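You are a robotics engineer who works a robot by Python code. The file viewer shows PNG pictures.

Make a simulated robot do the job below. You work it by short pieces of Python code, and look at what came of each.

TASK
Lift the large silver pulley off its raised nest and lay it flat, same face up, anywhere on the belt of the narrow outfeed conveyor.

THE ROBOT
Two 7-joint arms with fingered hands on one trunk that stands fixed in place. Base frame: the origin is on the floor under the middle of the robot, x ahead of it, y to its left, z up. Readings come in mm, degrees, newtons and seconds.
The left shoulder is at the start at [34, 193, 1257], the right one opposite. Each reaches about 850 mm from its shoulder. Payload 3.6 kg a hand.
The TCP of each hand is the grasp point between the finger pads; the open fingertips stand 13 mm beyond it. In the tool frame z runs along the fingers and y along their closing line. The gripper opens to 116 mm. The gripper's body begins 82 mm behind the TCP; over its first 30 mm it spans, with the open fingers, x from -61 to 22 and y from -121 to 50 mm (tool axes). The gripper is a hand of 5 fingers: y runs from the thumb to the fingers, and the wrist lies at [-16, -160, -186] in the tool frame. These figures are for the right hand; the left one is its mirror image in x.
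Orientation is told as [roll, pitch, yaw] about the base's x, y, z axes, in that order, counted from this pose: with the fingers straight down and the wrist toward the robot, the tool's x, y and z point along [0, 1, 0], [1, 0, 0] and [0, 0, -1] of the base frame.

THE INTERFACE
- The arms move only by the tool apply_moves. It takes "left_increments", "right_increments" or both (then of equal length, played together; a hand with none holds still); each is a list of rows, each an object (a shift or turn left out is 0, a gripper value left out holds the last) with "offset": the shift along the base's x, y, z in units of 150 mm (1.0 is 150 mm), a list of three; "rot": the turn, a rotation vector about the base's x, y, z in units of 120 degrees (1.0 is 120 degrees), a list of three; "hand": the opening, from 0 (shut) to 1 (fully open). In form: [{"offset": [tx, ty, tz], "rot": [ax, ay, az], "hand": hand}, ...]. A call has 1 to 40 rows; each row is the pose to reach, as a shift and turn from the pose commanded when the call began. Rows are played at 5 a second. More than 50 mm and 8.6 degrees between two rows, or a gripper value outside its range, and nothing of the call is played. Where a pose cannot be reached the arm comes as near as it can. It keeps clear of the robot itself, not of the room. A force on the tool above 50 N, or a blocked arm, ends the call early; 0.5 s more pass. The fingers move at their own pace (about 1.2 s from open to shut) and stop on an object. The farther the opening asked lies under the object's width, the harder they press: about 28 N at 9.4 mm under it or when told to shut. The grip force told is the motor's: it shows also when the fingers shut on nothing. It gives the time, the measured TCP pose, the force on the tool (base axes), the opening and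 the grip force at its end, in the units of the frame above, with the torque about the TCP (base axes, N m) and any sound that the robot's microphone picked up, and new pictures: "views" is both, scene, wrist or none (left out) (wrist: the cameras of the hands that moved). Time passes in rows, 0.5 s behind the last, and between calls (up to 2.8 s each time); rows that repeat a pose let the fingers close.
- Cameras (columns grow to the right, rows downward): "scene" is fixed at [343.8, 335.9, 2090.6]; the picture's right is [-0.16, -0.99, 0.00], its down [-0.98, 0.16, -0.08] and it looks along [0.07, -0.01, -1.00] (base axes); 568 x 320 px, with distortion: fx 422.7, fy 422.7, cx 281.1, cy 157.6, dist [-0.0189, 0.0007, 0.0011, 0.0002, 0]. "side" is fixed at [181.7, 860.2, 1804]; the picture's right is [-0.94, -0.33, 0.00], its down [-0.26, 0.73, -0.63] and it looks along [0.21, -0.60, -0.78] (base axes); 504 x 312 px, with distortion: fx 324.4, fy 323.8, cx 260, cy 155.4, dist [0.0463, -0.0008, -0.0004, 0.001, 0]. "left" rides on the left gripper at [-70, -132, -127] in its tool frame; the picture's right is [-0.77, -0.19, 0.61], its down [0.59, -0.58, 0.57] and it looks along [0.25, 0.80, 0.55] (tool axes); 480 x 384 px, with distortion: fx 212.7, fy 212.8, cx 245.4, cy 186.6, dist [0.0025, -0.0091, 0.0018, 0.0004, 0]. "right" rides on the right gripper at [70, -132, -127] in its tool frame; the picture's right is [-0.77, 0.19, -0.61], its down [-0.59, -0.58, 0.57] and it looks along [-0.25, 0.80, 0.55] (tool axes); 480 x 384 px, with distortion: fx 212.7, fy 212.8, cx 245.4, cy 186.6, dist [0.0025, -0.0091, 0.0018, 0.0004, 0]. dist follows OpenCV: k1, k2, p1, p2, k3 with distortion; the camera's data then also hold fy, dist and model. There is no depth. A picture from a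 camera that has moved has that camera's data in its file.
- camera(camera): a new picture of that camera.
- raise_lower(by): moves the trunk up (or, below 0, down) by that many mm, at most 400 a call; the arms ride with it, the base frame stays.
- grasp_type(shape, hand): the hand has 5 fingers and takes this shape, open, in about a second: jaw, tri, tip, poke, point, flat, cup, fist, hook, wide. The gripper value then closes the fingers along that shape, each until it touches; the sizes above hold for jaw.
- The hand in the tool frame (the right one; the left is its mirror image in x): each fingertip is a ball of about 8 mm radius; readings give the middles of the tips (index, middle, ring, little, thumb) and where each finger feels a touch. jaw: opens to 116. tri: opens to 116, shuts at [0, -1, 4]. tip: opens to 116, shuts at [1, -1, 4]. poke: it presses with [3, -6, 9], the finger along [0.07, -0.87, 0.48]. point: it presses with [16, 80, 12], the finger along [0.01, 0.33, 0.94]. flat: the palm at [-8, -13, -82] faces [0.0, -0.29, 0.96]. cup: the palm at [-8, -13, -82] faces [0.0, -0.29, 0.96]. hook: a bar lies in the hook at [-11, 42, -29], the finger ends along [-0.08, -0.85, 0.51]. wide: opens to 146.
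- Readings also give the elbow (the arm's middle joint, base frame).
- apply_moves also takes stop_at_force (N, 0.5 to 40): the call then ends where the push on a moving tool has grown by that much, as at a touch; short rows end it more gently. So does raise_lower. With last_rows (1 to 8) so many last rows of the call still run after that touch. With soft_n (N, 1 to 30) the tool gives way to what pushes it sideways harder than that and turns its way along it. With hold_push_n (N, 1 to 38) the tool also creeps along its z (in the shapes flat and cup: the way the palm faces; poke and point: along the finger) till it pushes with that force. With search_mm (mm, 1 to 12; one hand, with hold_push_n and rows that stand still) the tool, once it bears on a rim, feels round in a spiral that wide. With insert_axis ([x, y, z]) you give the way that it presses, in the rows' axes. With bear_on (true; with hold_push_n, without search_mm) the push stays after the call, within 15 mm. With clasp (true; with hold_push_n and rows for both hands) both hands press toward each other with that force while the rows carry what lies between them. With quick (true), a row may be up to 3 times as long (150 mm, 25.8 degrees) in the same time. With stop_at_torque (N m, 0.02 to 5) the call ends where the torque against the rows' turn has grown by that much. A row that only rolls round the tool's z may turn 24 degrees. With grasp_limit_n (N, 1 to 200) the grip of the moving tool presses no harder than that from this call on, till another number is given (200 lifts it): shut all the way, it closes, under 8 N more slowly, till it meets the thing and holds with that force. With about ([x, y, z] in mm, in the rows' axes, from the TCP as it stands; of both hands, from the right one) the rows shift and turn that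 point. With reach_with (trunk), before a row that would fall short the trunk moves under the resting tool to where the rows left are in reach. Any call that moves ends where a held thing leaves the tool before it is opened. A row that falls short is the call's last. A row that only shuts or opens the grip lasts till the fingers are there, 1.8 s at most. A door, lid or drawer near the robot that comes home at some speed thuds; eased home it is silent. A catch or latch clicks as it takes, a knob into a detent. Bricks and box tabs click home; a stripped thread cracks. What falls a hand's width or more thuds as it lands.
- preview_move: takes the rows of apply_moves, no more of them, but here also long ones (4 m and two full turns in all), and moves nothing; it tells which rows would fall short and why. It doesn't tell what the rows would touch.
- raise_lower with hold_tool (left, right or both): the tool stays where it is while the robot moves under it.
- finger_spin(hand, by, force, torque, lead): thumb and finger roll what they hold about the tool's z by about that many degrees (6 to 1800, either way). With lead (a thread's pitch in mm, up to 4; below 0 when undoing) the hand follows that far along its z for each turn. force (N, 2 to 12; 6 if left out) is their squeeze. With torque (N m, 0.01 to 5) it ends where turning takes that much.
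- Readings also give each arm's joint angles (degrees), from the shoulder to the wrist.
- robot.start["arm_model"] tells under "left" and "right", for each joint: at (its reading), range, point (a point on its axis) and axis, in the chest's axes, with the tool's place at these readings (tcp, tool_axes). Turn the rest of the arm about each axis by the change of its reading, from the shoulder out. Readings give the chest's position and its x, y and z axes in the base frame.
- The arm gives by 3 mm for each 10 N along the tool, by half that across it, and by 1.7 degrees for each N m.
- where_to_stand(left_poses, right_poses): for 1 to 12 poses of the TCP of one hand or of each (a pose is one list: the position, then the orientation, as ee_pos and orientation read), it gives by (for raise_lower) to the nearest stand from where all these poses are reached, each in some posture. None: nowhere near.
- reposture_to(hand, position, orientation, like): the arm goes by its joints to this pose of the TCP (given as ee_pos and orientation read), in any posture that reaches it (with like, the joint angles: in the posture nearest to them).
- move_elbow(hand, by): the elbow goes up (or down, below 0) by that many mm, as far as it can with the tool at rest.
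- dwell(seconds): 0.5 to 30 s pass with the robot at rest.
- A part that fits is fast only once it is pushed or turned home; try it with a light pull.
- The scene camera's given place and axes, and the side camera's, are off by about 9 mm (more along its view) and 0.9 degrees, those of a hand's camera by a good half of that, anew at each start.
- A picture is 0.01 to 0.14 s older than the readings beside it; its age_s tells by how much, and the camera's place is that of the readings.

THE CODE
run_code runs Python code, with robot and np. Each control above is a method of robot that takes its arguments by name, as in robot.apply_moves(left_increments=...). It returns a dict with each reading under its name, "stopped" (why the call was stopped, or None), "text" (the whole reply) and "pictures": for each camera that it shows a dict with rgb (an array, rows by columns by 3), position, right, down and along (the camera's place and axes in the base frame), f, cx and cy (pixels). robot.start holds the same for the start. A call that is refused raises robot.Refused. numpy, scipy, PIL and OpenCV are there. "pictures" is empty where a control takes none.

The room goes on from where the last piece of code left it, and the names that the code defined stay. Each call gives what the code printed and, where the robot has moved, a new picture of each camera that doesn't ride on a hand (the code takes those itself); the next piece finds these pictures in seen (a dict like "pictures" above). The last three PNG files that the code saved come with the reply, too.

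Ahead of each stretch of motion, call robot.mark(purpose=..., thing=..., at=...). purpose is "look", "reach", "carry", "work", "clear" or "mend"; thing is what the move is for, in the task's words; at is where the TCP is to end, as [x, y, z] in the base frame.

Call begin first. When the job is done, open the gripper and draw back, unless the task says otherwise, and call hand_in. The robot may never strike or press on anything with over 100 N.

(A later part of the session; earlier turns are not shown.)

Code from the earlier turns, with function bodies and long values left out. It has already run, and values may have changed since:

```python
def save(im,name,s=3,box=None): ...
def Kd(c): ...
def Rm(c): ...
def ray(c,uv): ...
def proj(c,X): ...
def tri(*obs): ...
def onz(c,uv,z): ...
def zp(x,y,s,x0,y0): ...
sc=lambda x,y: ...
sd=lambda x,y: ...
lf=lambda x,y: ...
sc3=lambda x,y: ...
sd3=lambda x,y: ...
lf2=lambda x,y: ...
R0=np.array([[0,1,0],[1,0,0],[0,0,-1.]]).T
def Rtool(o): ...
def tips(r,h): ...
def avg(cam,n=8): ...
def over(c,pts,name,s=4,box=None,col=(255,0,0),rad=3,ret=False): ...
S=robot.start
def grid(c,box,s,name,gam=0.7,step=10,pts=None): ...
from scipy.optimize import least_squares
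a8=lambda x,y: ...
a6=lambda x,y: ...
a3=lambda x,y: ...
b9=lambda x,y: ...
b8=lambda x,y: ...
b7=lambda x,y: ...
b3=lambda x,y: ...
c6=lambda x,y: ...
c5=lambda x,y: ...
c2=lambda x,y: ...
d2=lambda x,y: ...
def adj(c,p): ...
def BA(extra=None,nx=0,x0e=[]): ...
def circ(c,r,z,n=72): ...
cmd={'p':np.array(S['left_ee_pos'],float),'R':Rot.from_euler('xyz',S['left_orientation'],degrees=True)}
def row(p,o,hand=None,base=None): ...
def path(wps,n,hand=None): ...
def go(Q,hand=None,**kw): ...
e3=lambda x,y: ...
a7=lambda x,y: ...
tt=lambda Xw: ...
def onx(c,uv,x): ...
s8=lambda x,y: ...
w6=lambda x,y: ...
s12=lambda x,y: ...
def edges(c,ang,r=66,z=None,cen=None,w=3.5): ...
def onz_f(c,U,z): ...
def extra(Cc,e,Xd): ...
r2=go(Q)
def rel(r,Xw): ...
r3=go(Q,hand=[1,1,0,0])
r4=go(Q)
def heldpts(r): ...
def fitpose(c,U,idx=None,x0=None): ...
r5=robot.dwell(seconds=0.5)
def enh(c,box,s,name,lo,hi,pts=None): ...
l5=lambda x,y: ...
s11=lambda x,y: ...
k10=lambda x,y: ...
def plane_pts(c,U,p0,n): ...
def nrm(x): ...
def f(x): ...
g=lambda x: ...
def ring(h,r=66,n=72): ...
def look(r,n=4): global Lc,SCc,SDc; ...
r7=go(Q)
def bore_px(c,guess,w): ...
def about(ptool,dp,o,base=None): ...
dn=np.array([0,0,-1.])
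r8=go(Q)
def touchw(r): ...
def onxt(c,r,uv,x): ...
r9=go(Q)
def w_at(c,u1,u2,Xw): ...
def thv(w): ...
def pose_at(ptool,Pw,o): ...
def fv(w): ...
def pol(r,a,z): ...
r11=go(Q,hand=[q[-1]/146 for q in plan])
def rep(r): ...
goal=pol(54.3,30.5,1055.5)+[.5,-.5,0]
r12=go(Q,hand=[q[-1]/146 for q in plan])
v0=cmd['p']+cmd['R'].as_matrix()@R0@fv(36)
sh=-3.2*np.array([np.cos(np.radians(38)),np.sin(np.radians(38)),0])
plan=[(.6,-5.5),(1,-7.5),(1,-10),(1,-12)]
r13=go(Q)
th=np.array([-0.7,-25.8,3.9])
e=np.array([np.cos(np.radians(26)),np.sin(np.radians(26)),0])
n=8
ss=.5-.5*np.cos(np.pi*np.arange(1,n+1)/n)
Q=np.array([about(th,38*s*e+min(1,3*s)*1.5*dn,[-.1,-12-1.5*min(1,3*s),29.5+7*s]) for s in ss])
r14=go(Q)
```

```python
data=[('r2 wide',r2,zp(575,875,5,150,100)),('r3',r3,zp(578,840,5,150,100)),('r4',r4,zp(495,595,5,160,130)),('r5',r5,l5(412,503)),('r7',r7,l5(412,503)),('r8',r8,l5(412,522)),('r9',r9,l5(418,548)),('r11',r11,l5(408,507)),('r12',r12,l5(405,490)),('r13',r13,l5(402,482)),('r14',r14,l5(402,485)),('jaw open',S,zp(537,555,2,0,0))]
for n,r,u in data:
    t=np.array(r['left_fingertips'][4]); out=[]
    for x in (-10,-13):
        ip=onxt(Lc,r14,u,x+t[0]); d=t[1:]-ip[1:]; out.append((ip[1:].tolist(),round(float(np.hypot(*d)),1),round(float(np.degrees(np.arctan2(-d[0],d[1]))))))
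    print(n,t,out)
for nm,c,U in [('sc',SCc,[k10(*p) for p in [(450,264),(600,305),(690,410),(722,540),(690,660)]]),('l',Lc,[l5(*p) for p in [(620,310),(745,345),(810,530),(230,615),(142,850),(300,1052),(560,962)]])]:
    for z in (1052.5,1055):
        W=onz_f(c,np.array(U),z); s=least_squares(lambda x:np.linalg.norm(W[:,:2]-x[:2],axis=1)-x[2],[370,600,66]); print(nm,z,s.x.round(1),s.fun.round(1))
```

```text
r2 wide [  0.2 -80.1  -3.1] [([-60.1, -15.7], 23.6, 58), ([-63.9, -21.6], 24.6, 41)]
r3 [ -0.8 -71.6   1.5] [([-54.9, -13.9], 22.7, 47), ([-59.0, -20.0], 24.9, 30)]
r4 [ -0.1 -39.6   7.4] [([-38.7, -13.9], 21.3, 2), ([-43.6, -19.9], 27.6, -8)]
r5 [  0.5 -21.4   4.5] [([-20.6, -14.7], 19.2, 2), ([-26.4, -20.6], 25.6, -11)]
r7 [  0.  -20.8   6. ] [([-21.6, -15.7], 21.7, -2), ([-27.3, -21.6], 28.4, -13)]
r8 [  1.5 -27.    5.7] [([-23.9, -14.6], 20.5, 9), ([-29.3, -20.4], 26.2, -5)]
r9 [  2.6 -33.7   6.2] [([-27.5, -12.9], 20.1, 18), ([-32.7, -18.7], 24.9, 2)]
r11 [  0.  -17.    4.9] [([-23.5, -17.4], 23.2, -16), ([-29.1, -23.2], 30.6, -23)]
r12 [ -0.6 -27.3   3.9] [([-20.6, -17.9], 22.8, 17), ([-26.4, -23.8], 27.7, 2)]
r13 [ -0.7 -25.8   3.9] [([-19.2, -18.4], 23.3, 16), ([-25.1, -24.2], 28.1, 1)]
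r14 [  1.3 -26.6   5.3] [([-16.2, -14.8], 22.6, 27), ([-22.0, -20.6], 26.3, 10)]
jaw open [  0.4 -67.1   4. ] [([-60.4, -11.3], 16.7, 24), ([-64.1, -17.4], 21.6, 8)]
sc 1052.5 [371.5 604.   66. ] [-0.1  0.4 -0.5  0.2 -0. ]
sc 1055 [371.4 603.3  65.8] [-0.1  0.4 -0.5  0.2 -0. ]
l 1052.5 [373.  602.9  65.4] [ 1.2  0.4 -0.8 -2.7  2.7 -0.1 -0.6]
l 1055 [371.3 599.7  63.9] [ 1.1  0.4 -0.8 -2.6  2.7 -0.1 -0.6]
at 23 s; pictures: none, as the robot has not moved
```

```python
PC=np.array([369.5,602.0])
def thv(w): return np.array([0,-(w/2+9.5),min(7.3,4+w*0.07)])
plan=[(1050.,-14.5,37,42),(1052,-15,37.5,48),(1052.5,-15,38,54),(1052.5,-14.5,39,60),(1052,-13.5,40,65),(1051,-10,40.5,65),(1048.5,-5.5,41,65),(1045.5,-1,41,65),(1043.5,2,41,65)]
Q=np.array([pose_at(thv(w),np.r_[PC,z],[-.1,p,y]) for z,p,y,w in plan]); print(Q.round(1))
robot.mark(purpose='reach',thing='large silver pulley',at=Q[-1,:3].round(1).tolist())
r15=go(Q,hand=[q[-1]/146 for q in plan])
look(r15); rep(r15)
```

```text
[[ 391.7  618.7 1064.4   -0.1  -14.5   37. ]
 [ 393.7  620.6 1067.7   -0.1  -15.    37.5]
 [ 395.8  622.6 1069.    -0.1  -15.    38. ]
 [ 397.8  624.9 1069.5   -0.1  -14.5   39. ]
 [ 399.5  627.2 1068.9   -0.1  -13.5   40. ]
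 [ 400.   628.  1065.5   -0.1  -10.    40.5]
 [ 400.5  629.  1059.8   -0.1   -5.5   41. ]
 [ 401.1  629.5 1053.5   -0.1   -1.    41. ]
 [ 401.4  629.7 1049.3   -0.1    2.    41. ]]
clock: 25.6
left_ee_pos: [400.9, 629.3, 1054.1]
left_orientation: [-0.2, 2.5, 41.0]
left_ft_force: [-1.5, -1.4, 8.8]
left_ft_torque: [-0.14, 0.1, 0.06]
left_grip_width: 65.7
left_finger_force: 0.1
left_shape: wide
left_fingertips: [[-9.0, 40.0, 4.6], [10.2, 40.6, 4.5], [27.7, 41.3, -1.1], [44.2, 44.4, -15.9], [0.5, -40.8, 4.7]]
left_touch: [-, -, -, -, [1.2, -37.5, 3.1]]
left_joint angles: [-3.0, 57.6, 38.7, 101.1, 38.5, -81.6, 24.1]
left_elbow: [37.8, 465.4, 1105.2]
left joints allow a turn about the tool's z of: [70.0, -100.0]
trunk travel left (down, up): [-450.0, 312.0]
chest position: [15.8, -0.9, 1258.2]
chest axes: [[0.9987, 0.0002, -0.0505], [-0.0001, 1.0, 0.0006], [0.0505, -0.0006, 0.9987]]
touch [None, None, None, None, array([ 371.7,  605.5, 1052.6])]
[[ 436.8  648.6 1047.8]
 [ 424.7  663.5 1047.8]
 [ 413.9  677.3 1053.3]
 [ 405.9  692.3 1067.9]
 [ 369.7  602.8 1051.2]] [81.9 82.6 87.4 97.3  0.8]
at 26 s; pictures: scene, side, left.png, side.png, scene.png
```

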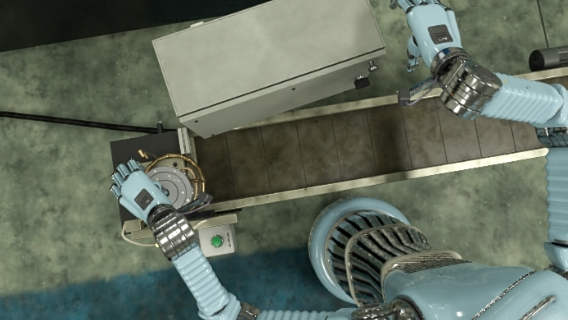

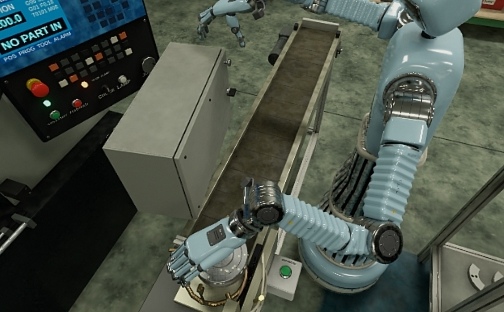

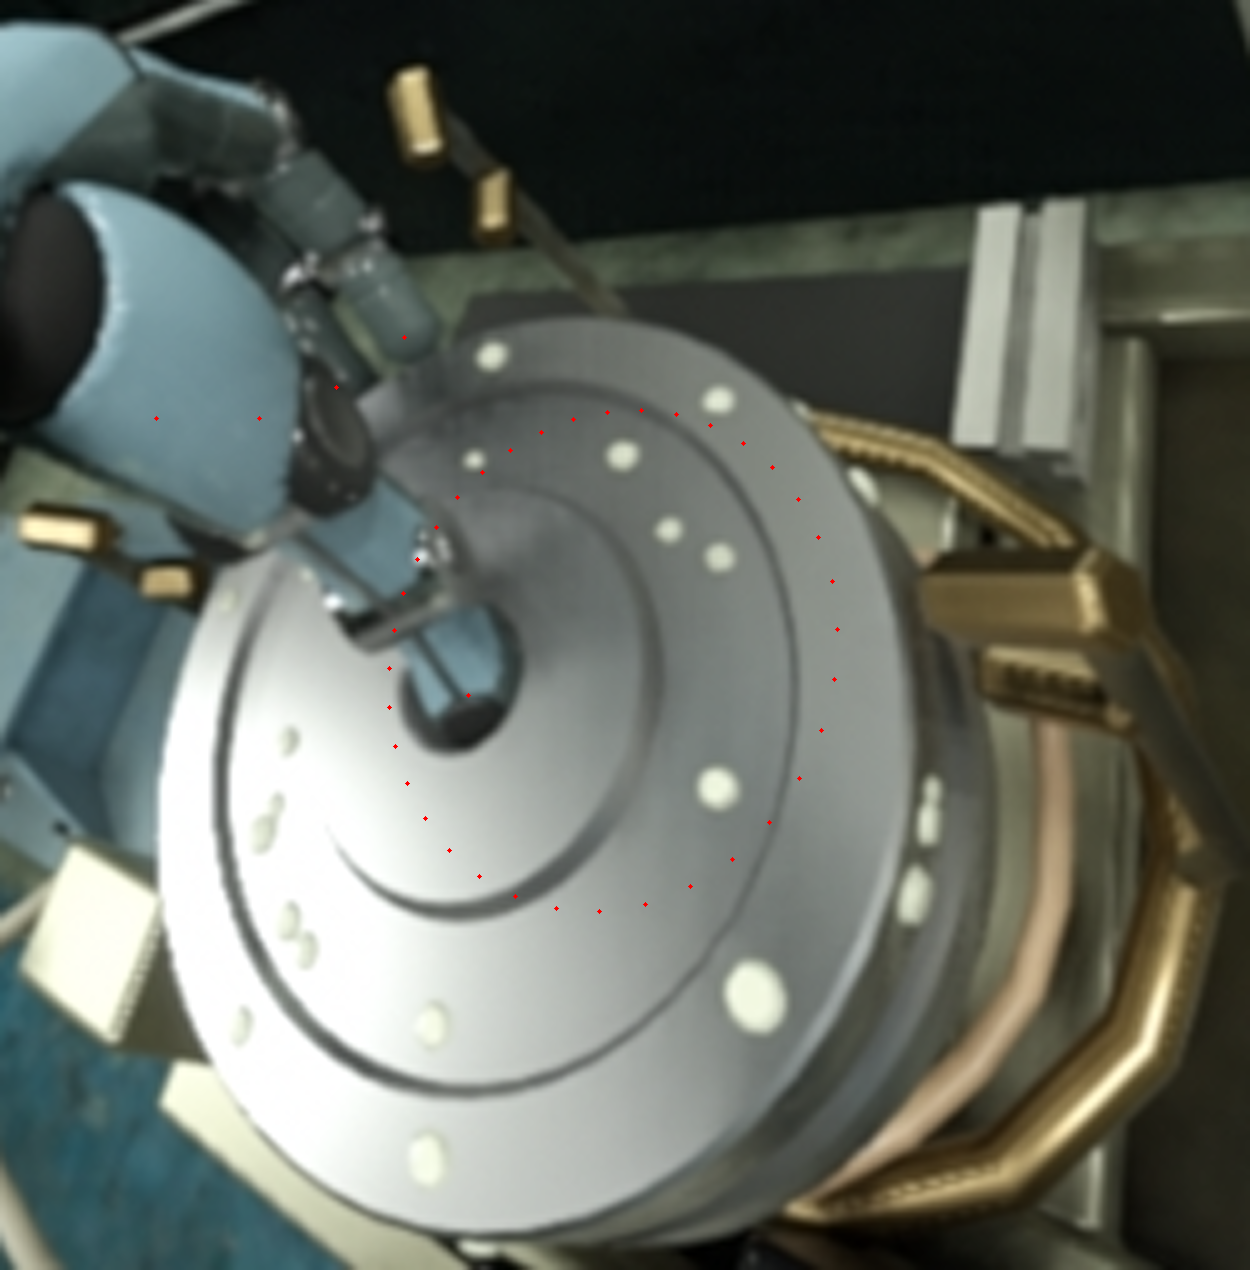

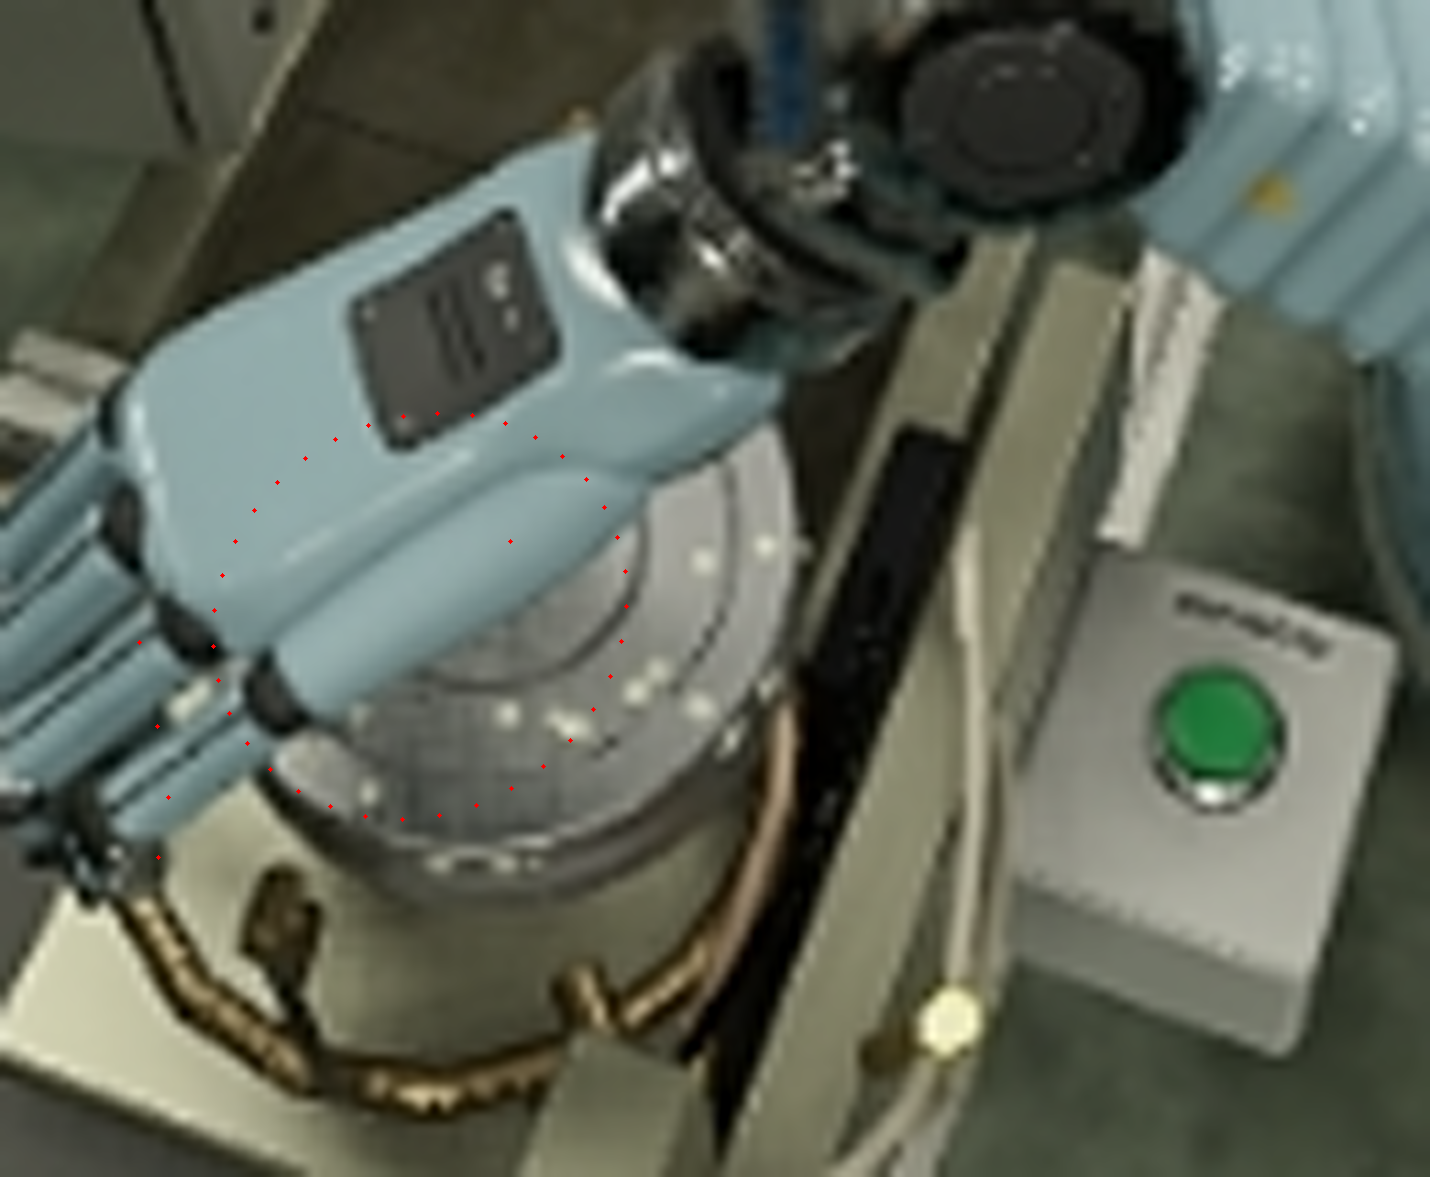

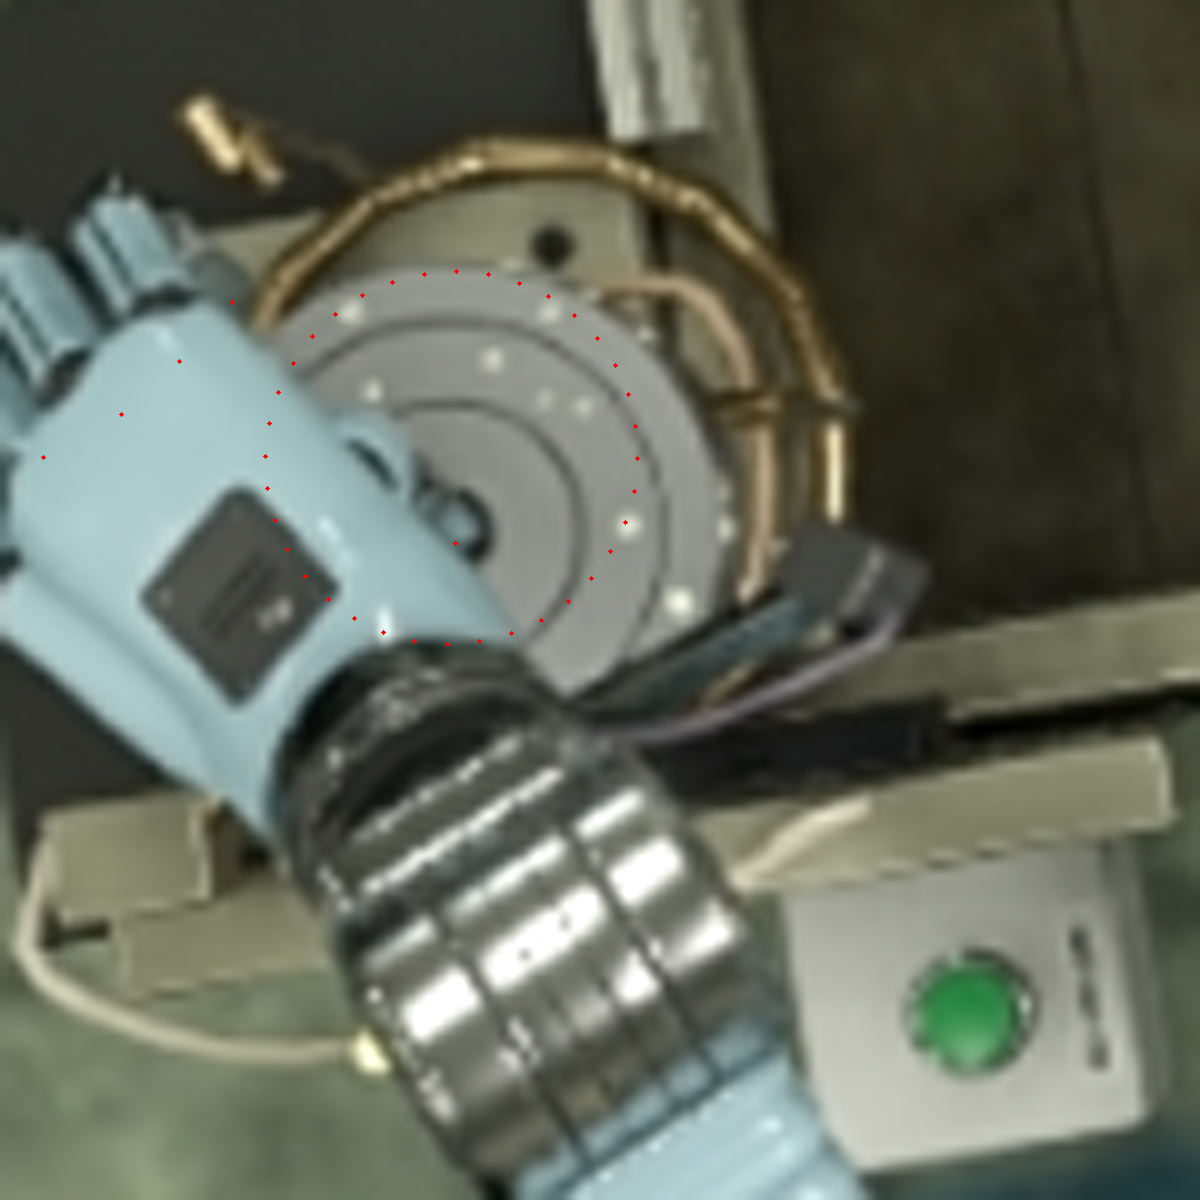

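```python
PC=np.array([369.5,602.3])
plan=[(1046,4.5,64),(1047.3,8,62),(1047.5,11,59),(1047.5,12.5,56)]
Q=[pose_at(thv(w),np.r_[PC+[.4,.3],z],[-.1,p,41]) for z,p,w in plan]; Q=np.array(Q+[Q[-1],Q[-1]]); print(Q.round(1))
robot.mark(purpose='reach',thing='large silver pulley',at=Q[-1,:3].round(1).tolist())
r16=go(Q,hand=[q[-1]/146 for q in plan]+[42/146]*2)
look(r16); rep(r16)
```

```text
[[ 401.5  630.1 1050.    -0.1    4.5   41. ]
 [ 400.9  629.6 1048.9   -0.1    8.    41. ]
 [ 399.8  628.6 1047.2   -0.1   11.    41. ]
 [ 398.7  627.7 1046.5   -0.1   12.5   41. ]
 [ 398.7  627.7 1046.5   -0.1   12.5   41. ]
 [ 398.7  627.7 1046.5   -0.1   12.5   41. ]]
clock: 27.3
left_ee_pos: [397.3, 627.2, 1048.1]
left_orientation: [-0.5, 12.5, 41.1]
left_ft_force: [-5.0, -3.3, 6.3]
left_mean force: [-4.22, -3.82, 6.11]
left_ft_torque: [0.01, -0.05, 0.03]
left_grip_width: 53.9
left_finger_force: 28.2
left_shape: wide
left_fingertips: [[-8.2, 34.7, 5.1], [10.4, 35.3, 4.0], [27.7, 31.6, -1.2], [44.2, 34.1, -15.9], [-0.3, -34.7, 5.2]]
left_touch: [[-8.0, 30.3, 6.3], [9.4, 29.6, 5.1], -, -, [-0.6, -27.5, 1.0]]
left_joint angles: [2.3, 62.5, 35.5, 92.7, 44.5, -89.1, 22.6]
left_elbow: [60.3, 476.6, 1126.6]
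left joints allow a turn about the tool's z of: [60.0, -90.0]
trunk travel left (down, up): [-450.0, 312.0]
chest position: [15.4, -1.1, 1258.2]
chest axes: [[0.9987, 0.0002, -0.0502], [-0.0002, 1.0, 0.0007], [0.0502, -0.0007, 0.9987]]
touch [array([ 423.9,  639.7, 1035.5]), array([ 412.1,  652.5, 1036.6]), None, None, array([ 377.3,  609. , 1053.1])]
[[ 427.4  642.5 1035.7]
 [ 415.8  657.1 1036.5]
 [ 402.5  668.5 1042.2]
 [ 395.8  684.7 1055.9]
 [ 371.2  603.9 1050.5]] [70.5 71.7 74.  86.5  2.3]
at 27 s; pictures: scene, side, left.png, side.png, scene.png
```

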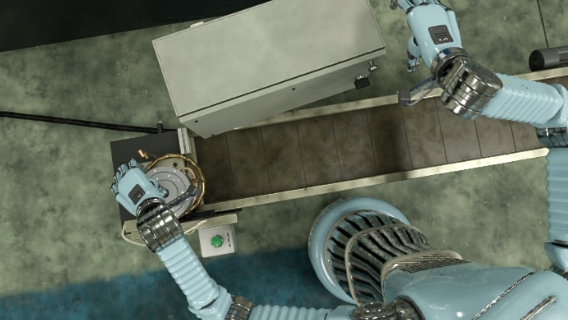

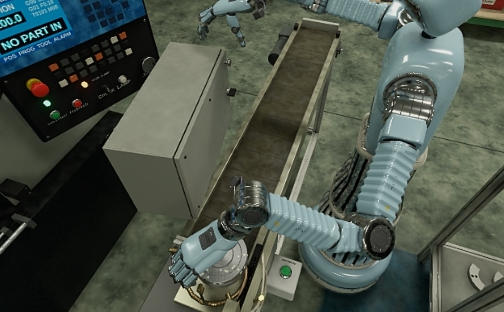

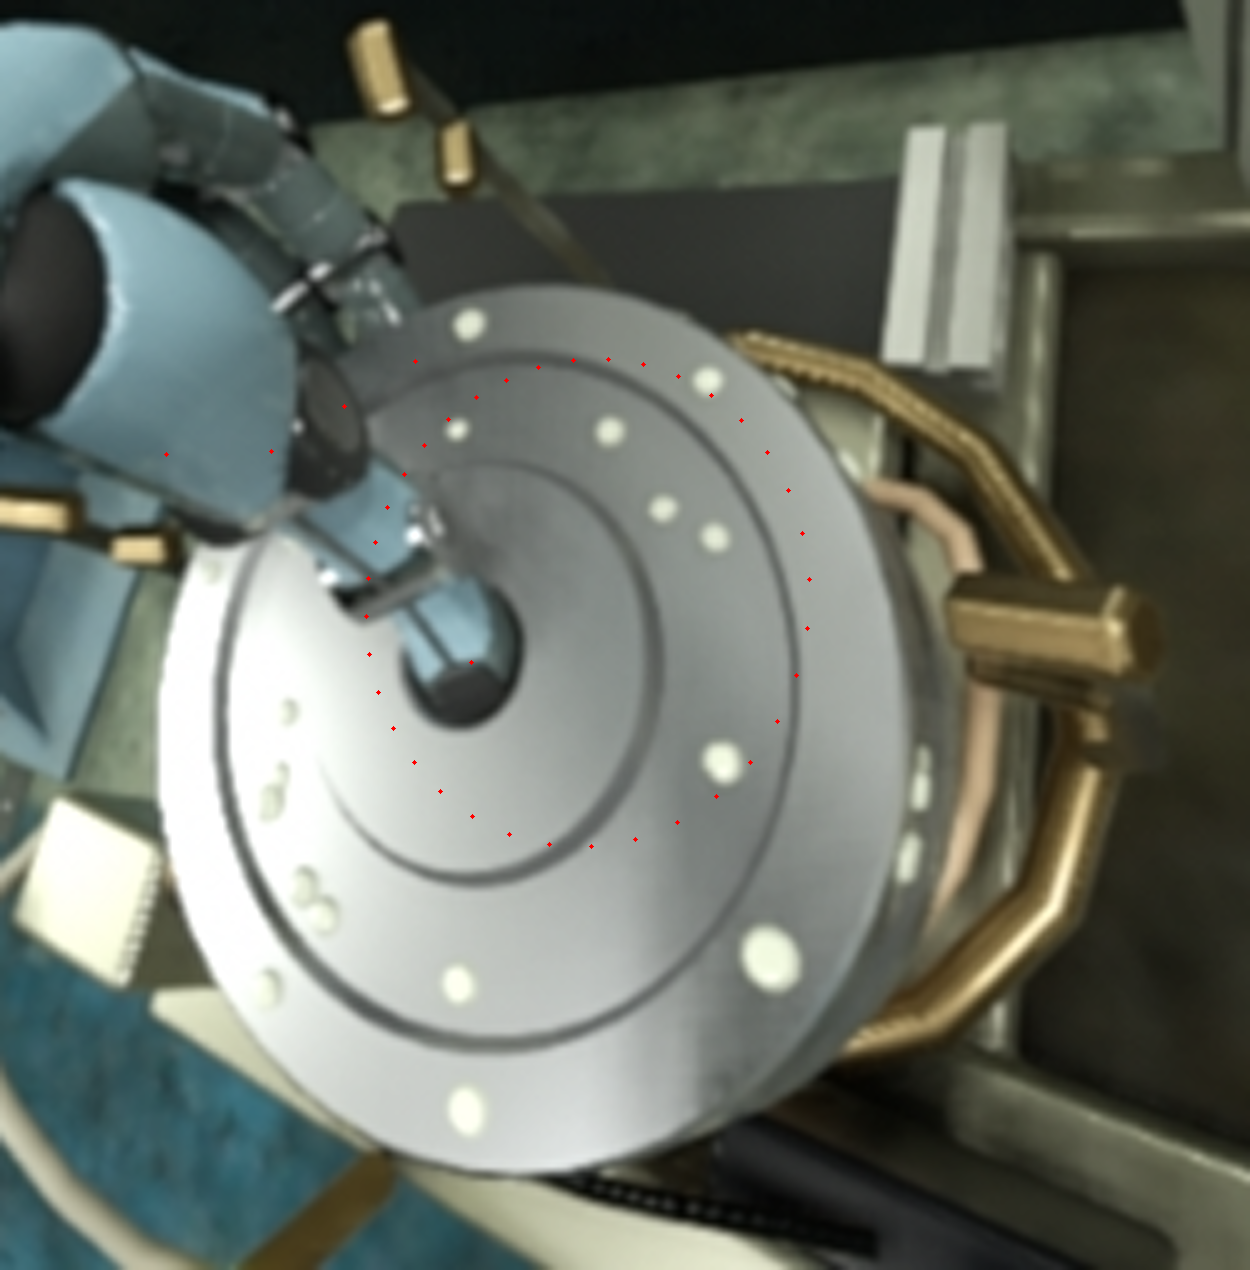

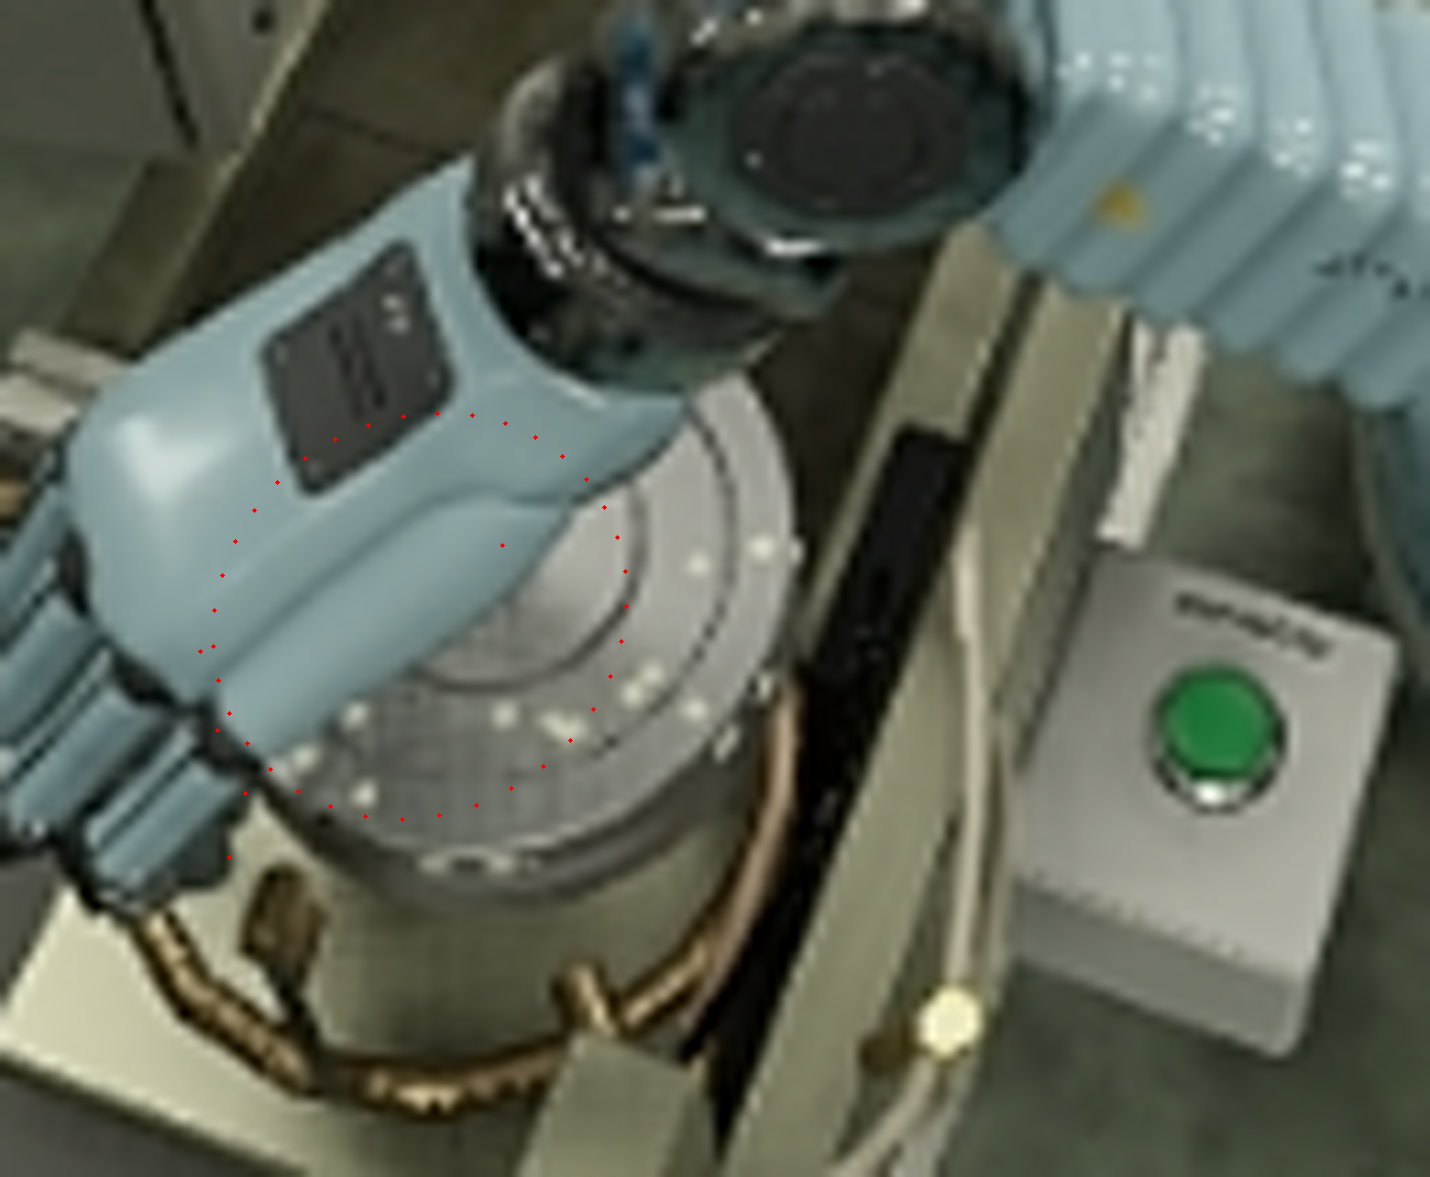

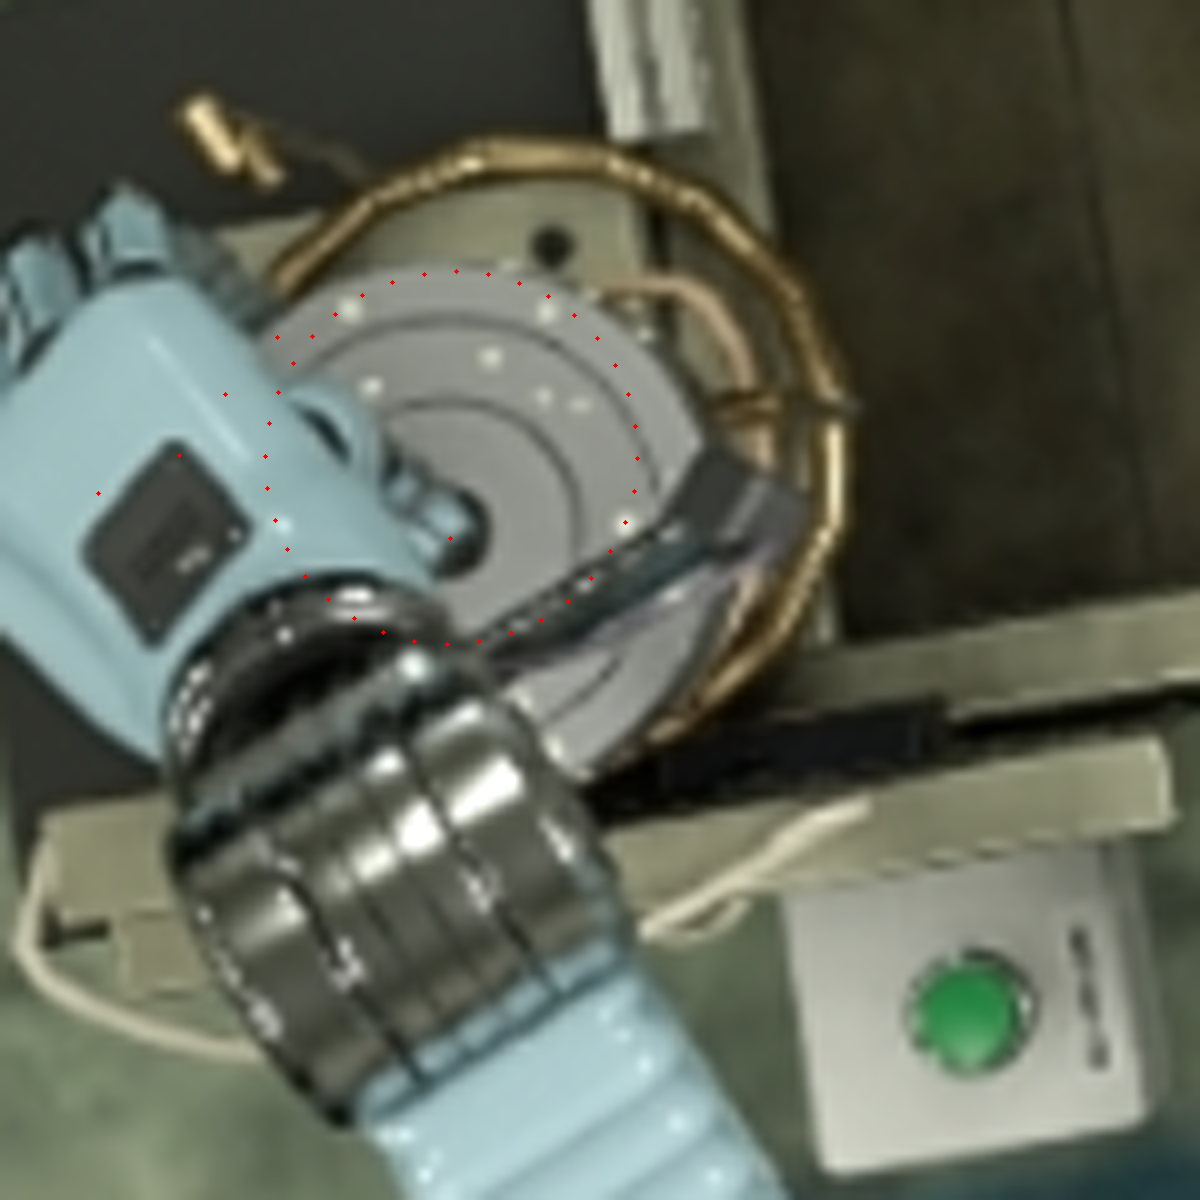

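```python
robot.mark(purpose='carry',thing='large silver pulley',at=[440.,340.,930.])
cur=np.r_[cmd['p'],cmd['R'].as_euler('xyz',degrees=True)]
Q=np.array([cur+[-.8*min(1,dz/5),-.7*min(1,dz/5),dz,0,0,0] for dz in (2,5,8,11,14,16)])
r17=go(Q)
look(r17); rep(r17)
```

```text
clock: 29.4
left_ee_pos: [401.0, 628.8, 1065.4]
left_orientation: [-0.4, 12.3, 41.1]
left_ft_force: [-0.5, -0.1, 0.5]
left_ft_torque: [-0.03, 0.02, -0.02]
left_grip_width: 42.2
left_finger_force: 0.1
left_shape: wide
left_fingertips: [[-8.9, 29.9, 5.4], [10.2, 27.7, 4.9], [26.7, 28.8, -1.8], [43.6, 32.4, -16.1], [-0.5, -29.3, 5.1]]
left_joint angles: [3.5, 64.3, 35.9, 92.5, 45.3, -90.7, 22.7]
left_elbow: [66.5, 481.0, 1134.9]
left joints allow a turn about the tool's z of: [60.0, -90.0]
trunk travel left (down, up): [-450.0, 312.0]
chest position: [16.4, -0.1, 1257.9]
chest axes: [[0.9987, 0.0, -0.0513], [-0.0001, 1.0, -0.0007], [0.0513, 0.0007, 0.9987]]
stopped in row 6 (left hand): the held thing left the tool; the commanded pose is now the measured one
touch []
[[ 428.   640.5 1053.8]
 [ 413.9  653.6 1054.6]
 [ 404.9  667.7 1060.8]
 [ 398.7  684.8 1073.9]
 [ 379.   608.9 1066.7]] [69.9 67.8 74.3 87.5 11.5]
at 29 s; pictures: scene, side, left.png, side.png, scene.png
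```

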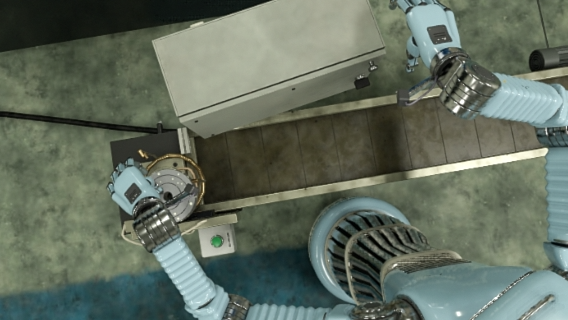

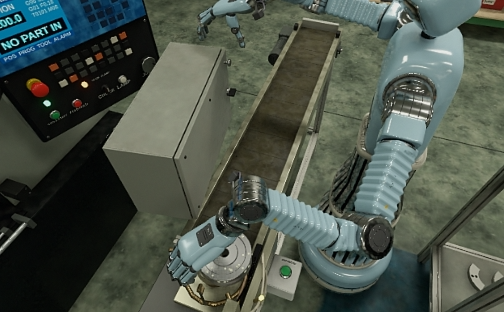

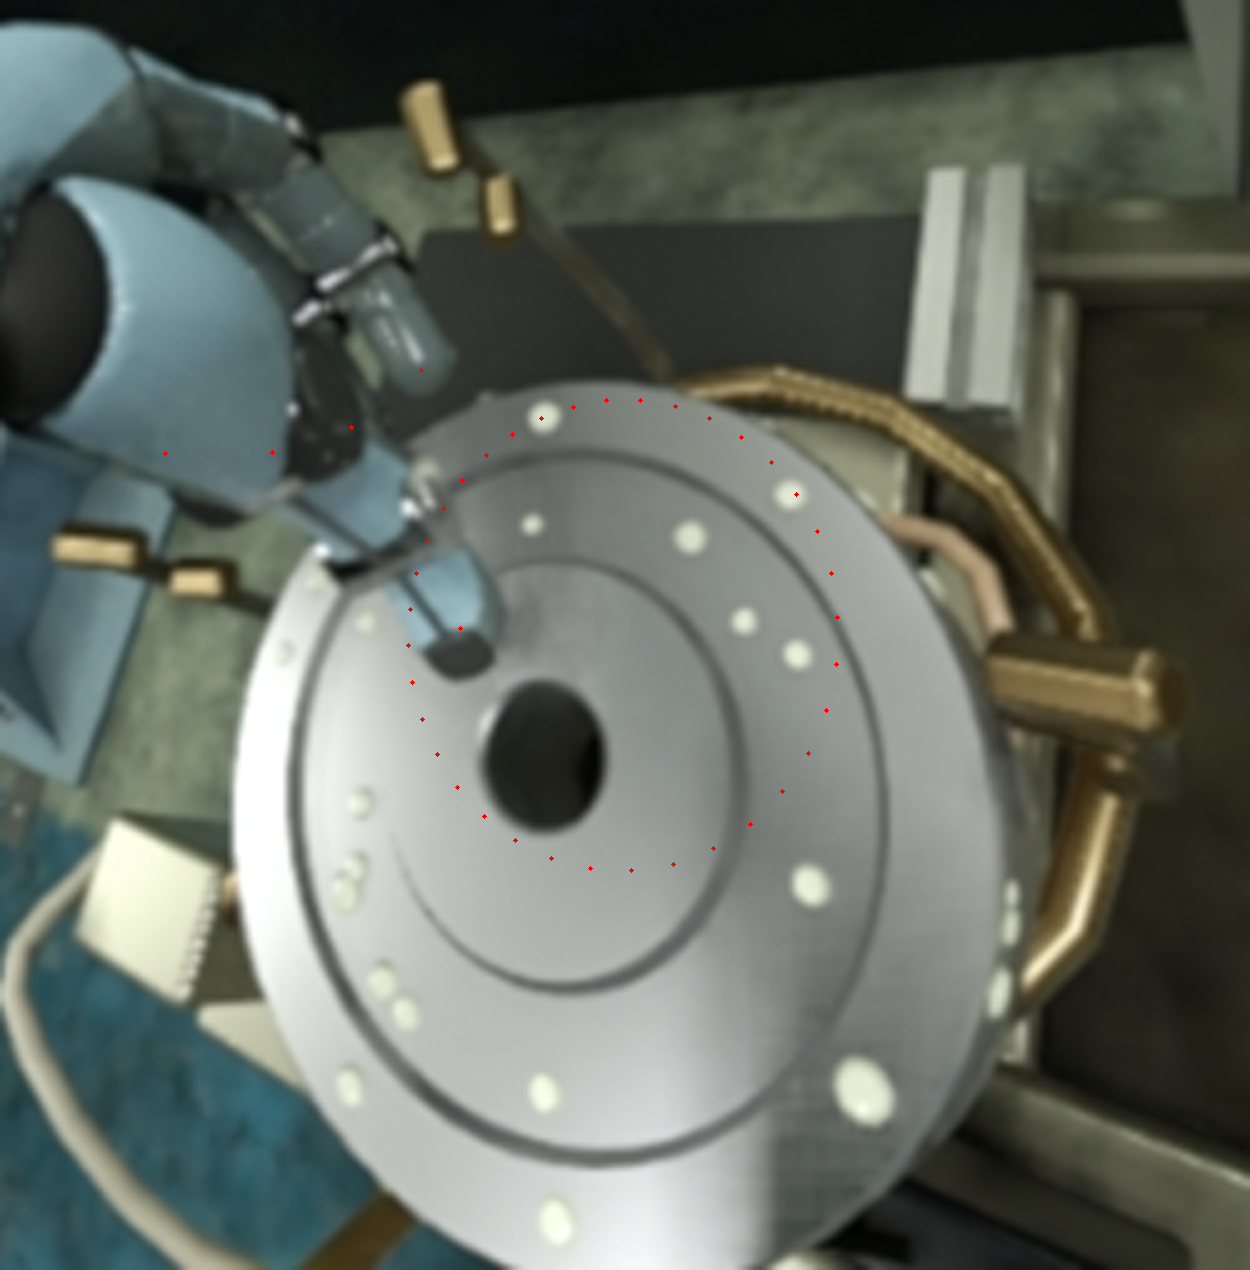

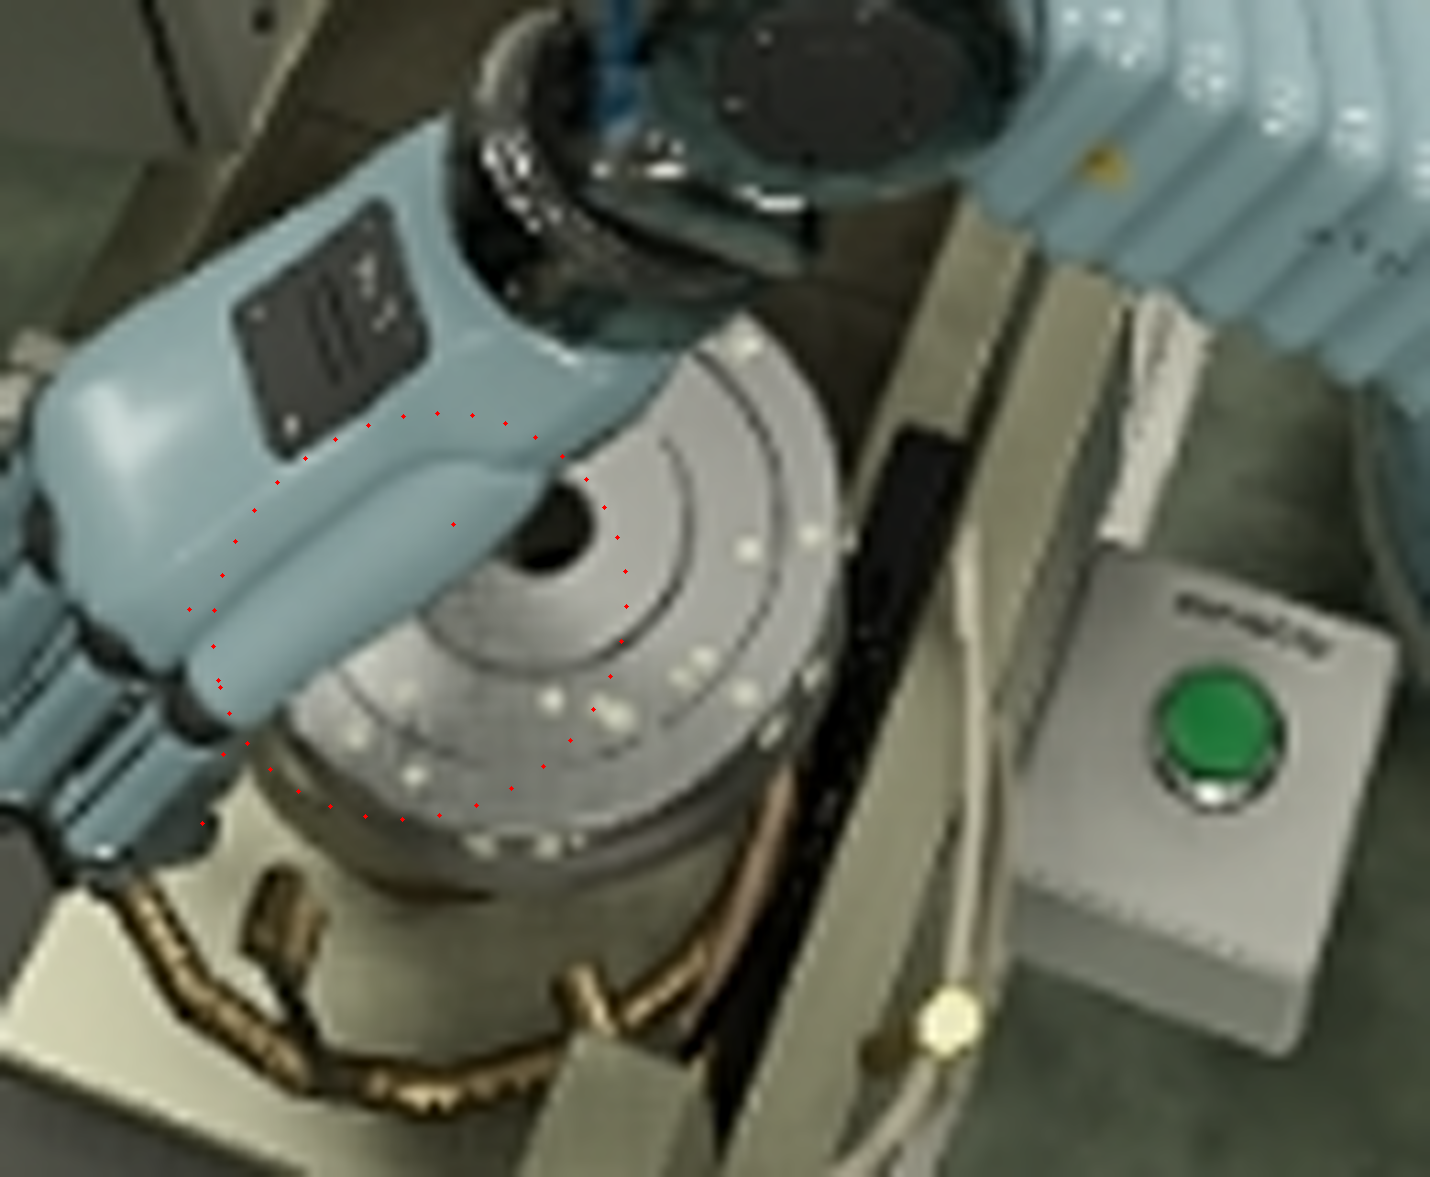

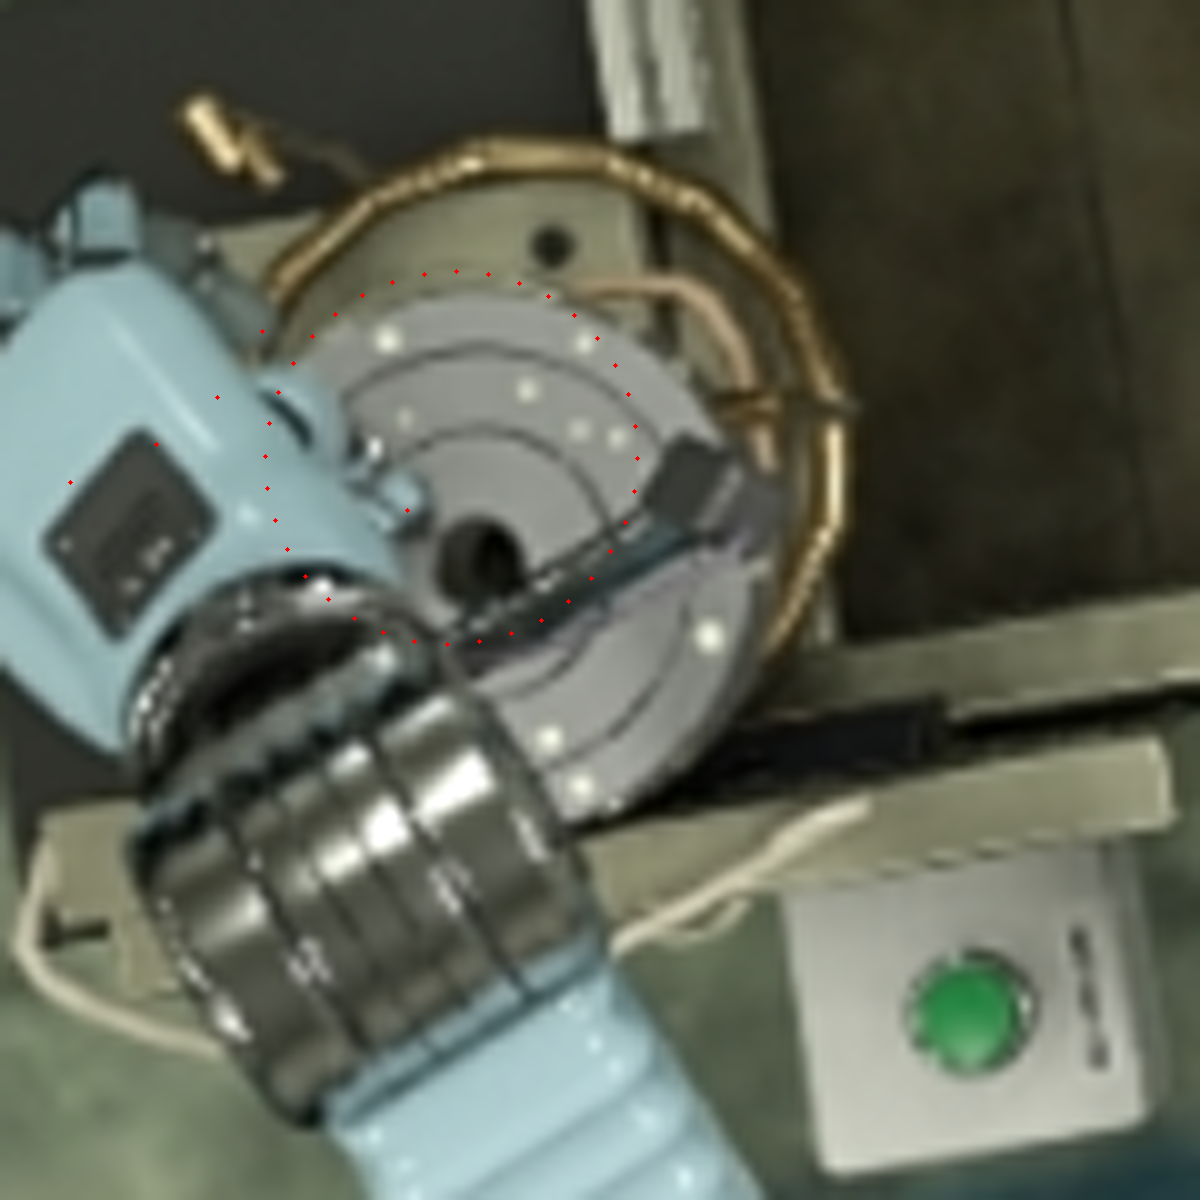

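```python
Bv,er=tri((Lc,l5(544,755)),(SCc,k10(481,562))); print(Bv,er)
W=onz_f(SCc,np.array([k10(*p) for p in [(480,290),(630,335),(752,590),(700,750),(600,815)]]),1052.5); print(least_squares(lambda x:np.linalg.norm(W[:,:2]-x,axis=1)-66,[365,596]).x)
print(onz(Lc,bore_px(Lc,[365,596,1053],34),1052.5))
pv=robot.preview_move(left_increments=[{'offset':[0,0,0]}]); tp=np.array(pv['left fingertips at the last pose, as now bent (base frame)'])
off=(tp-tips(r17,'left')).mean(0); print('cmd offset',off.round(1)); cmd['p']=np.array(r17['left_ee_pos'])+off
for yaw,y2 in [(38,38),(38,20),(38,5)]:
    rows=[row([336,573,1100],[0,-16,yaw]),row([336,573,1043],[0,-16,yaw]),row([330,573,1135],[0,-16,yaw]),row([360,430,1130],[0,-16,(yaw+y2)/2]),row([392,325,1000],[0,-16,y2]),row([392,325,922],[0,-16,y2])]
    print(yaw,y2,robot.preview_move(left_increments=rows)['text'].split('\n')[0])
```

```text
[ 363.9  597.4 1050.6] [0.2, 0.2]
[362.43649149 596.1785139 ]
[ 363.4  596.1 1052.5]
cmd offset [-0.3  0.5  1. ]
38 38 left hand would fall short: row 4, 5, 6 (row 4: joint 4 at its end (1 is at the shoulder); short by 69.0 mm and 0.0 degrees; another posture of the arm reaches the last pose; with reach_with the robot looks for a place from which the rows are in reach)
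38 20 left hand would fall short: row 4, 5, 6 (row 4: joint 4 at its end (1 is at the shoulder); short by 56.0 mm and 3.0 degrees; another posture of the arm reaches the last pose; with reach_with the robot looks for a place from which the rows are in reach)
38 5 left hand would fall short: row 4, 5, 6 (row 4: joint 4 at its end (1 is at the shoulder); short by 30.0 mm and 3.0 degrees; another posture of the arm reaches the last pose; with reach_with the robot looks for a place from which the rows are in reach)
at 29 s; pictures: scene, side
```

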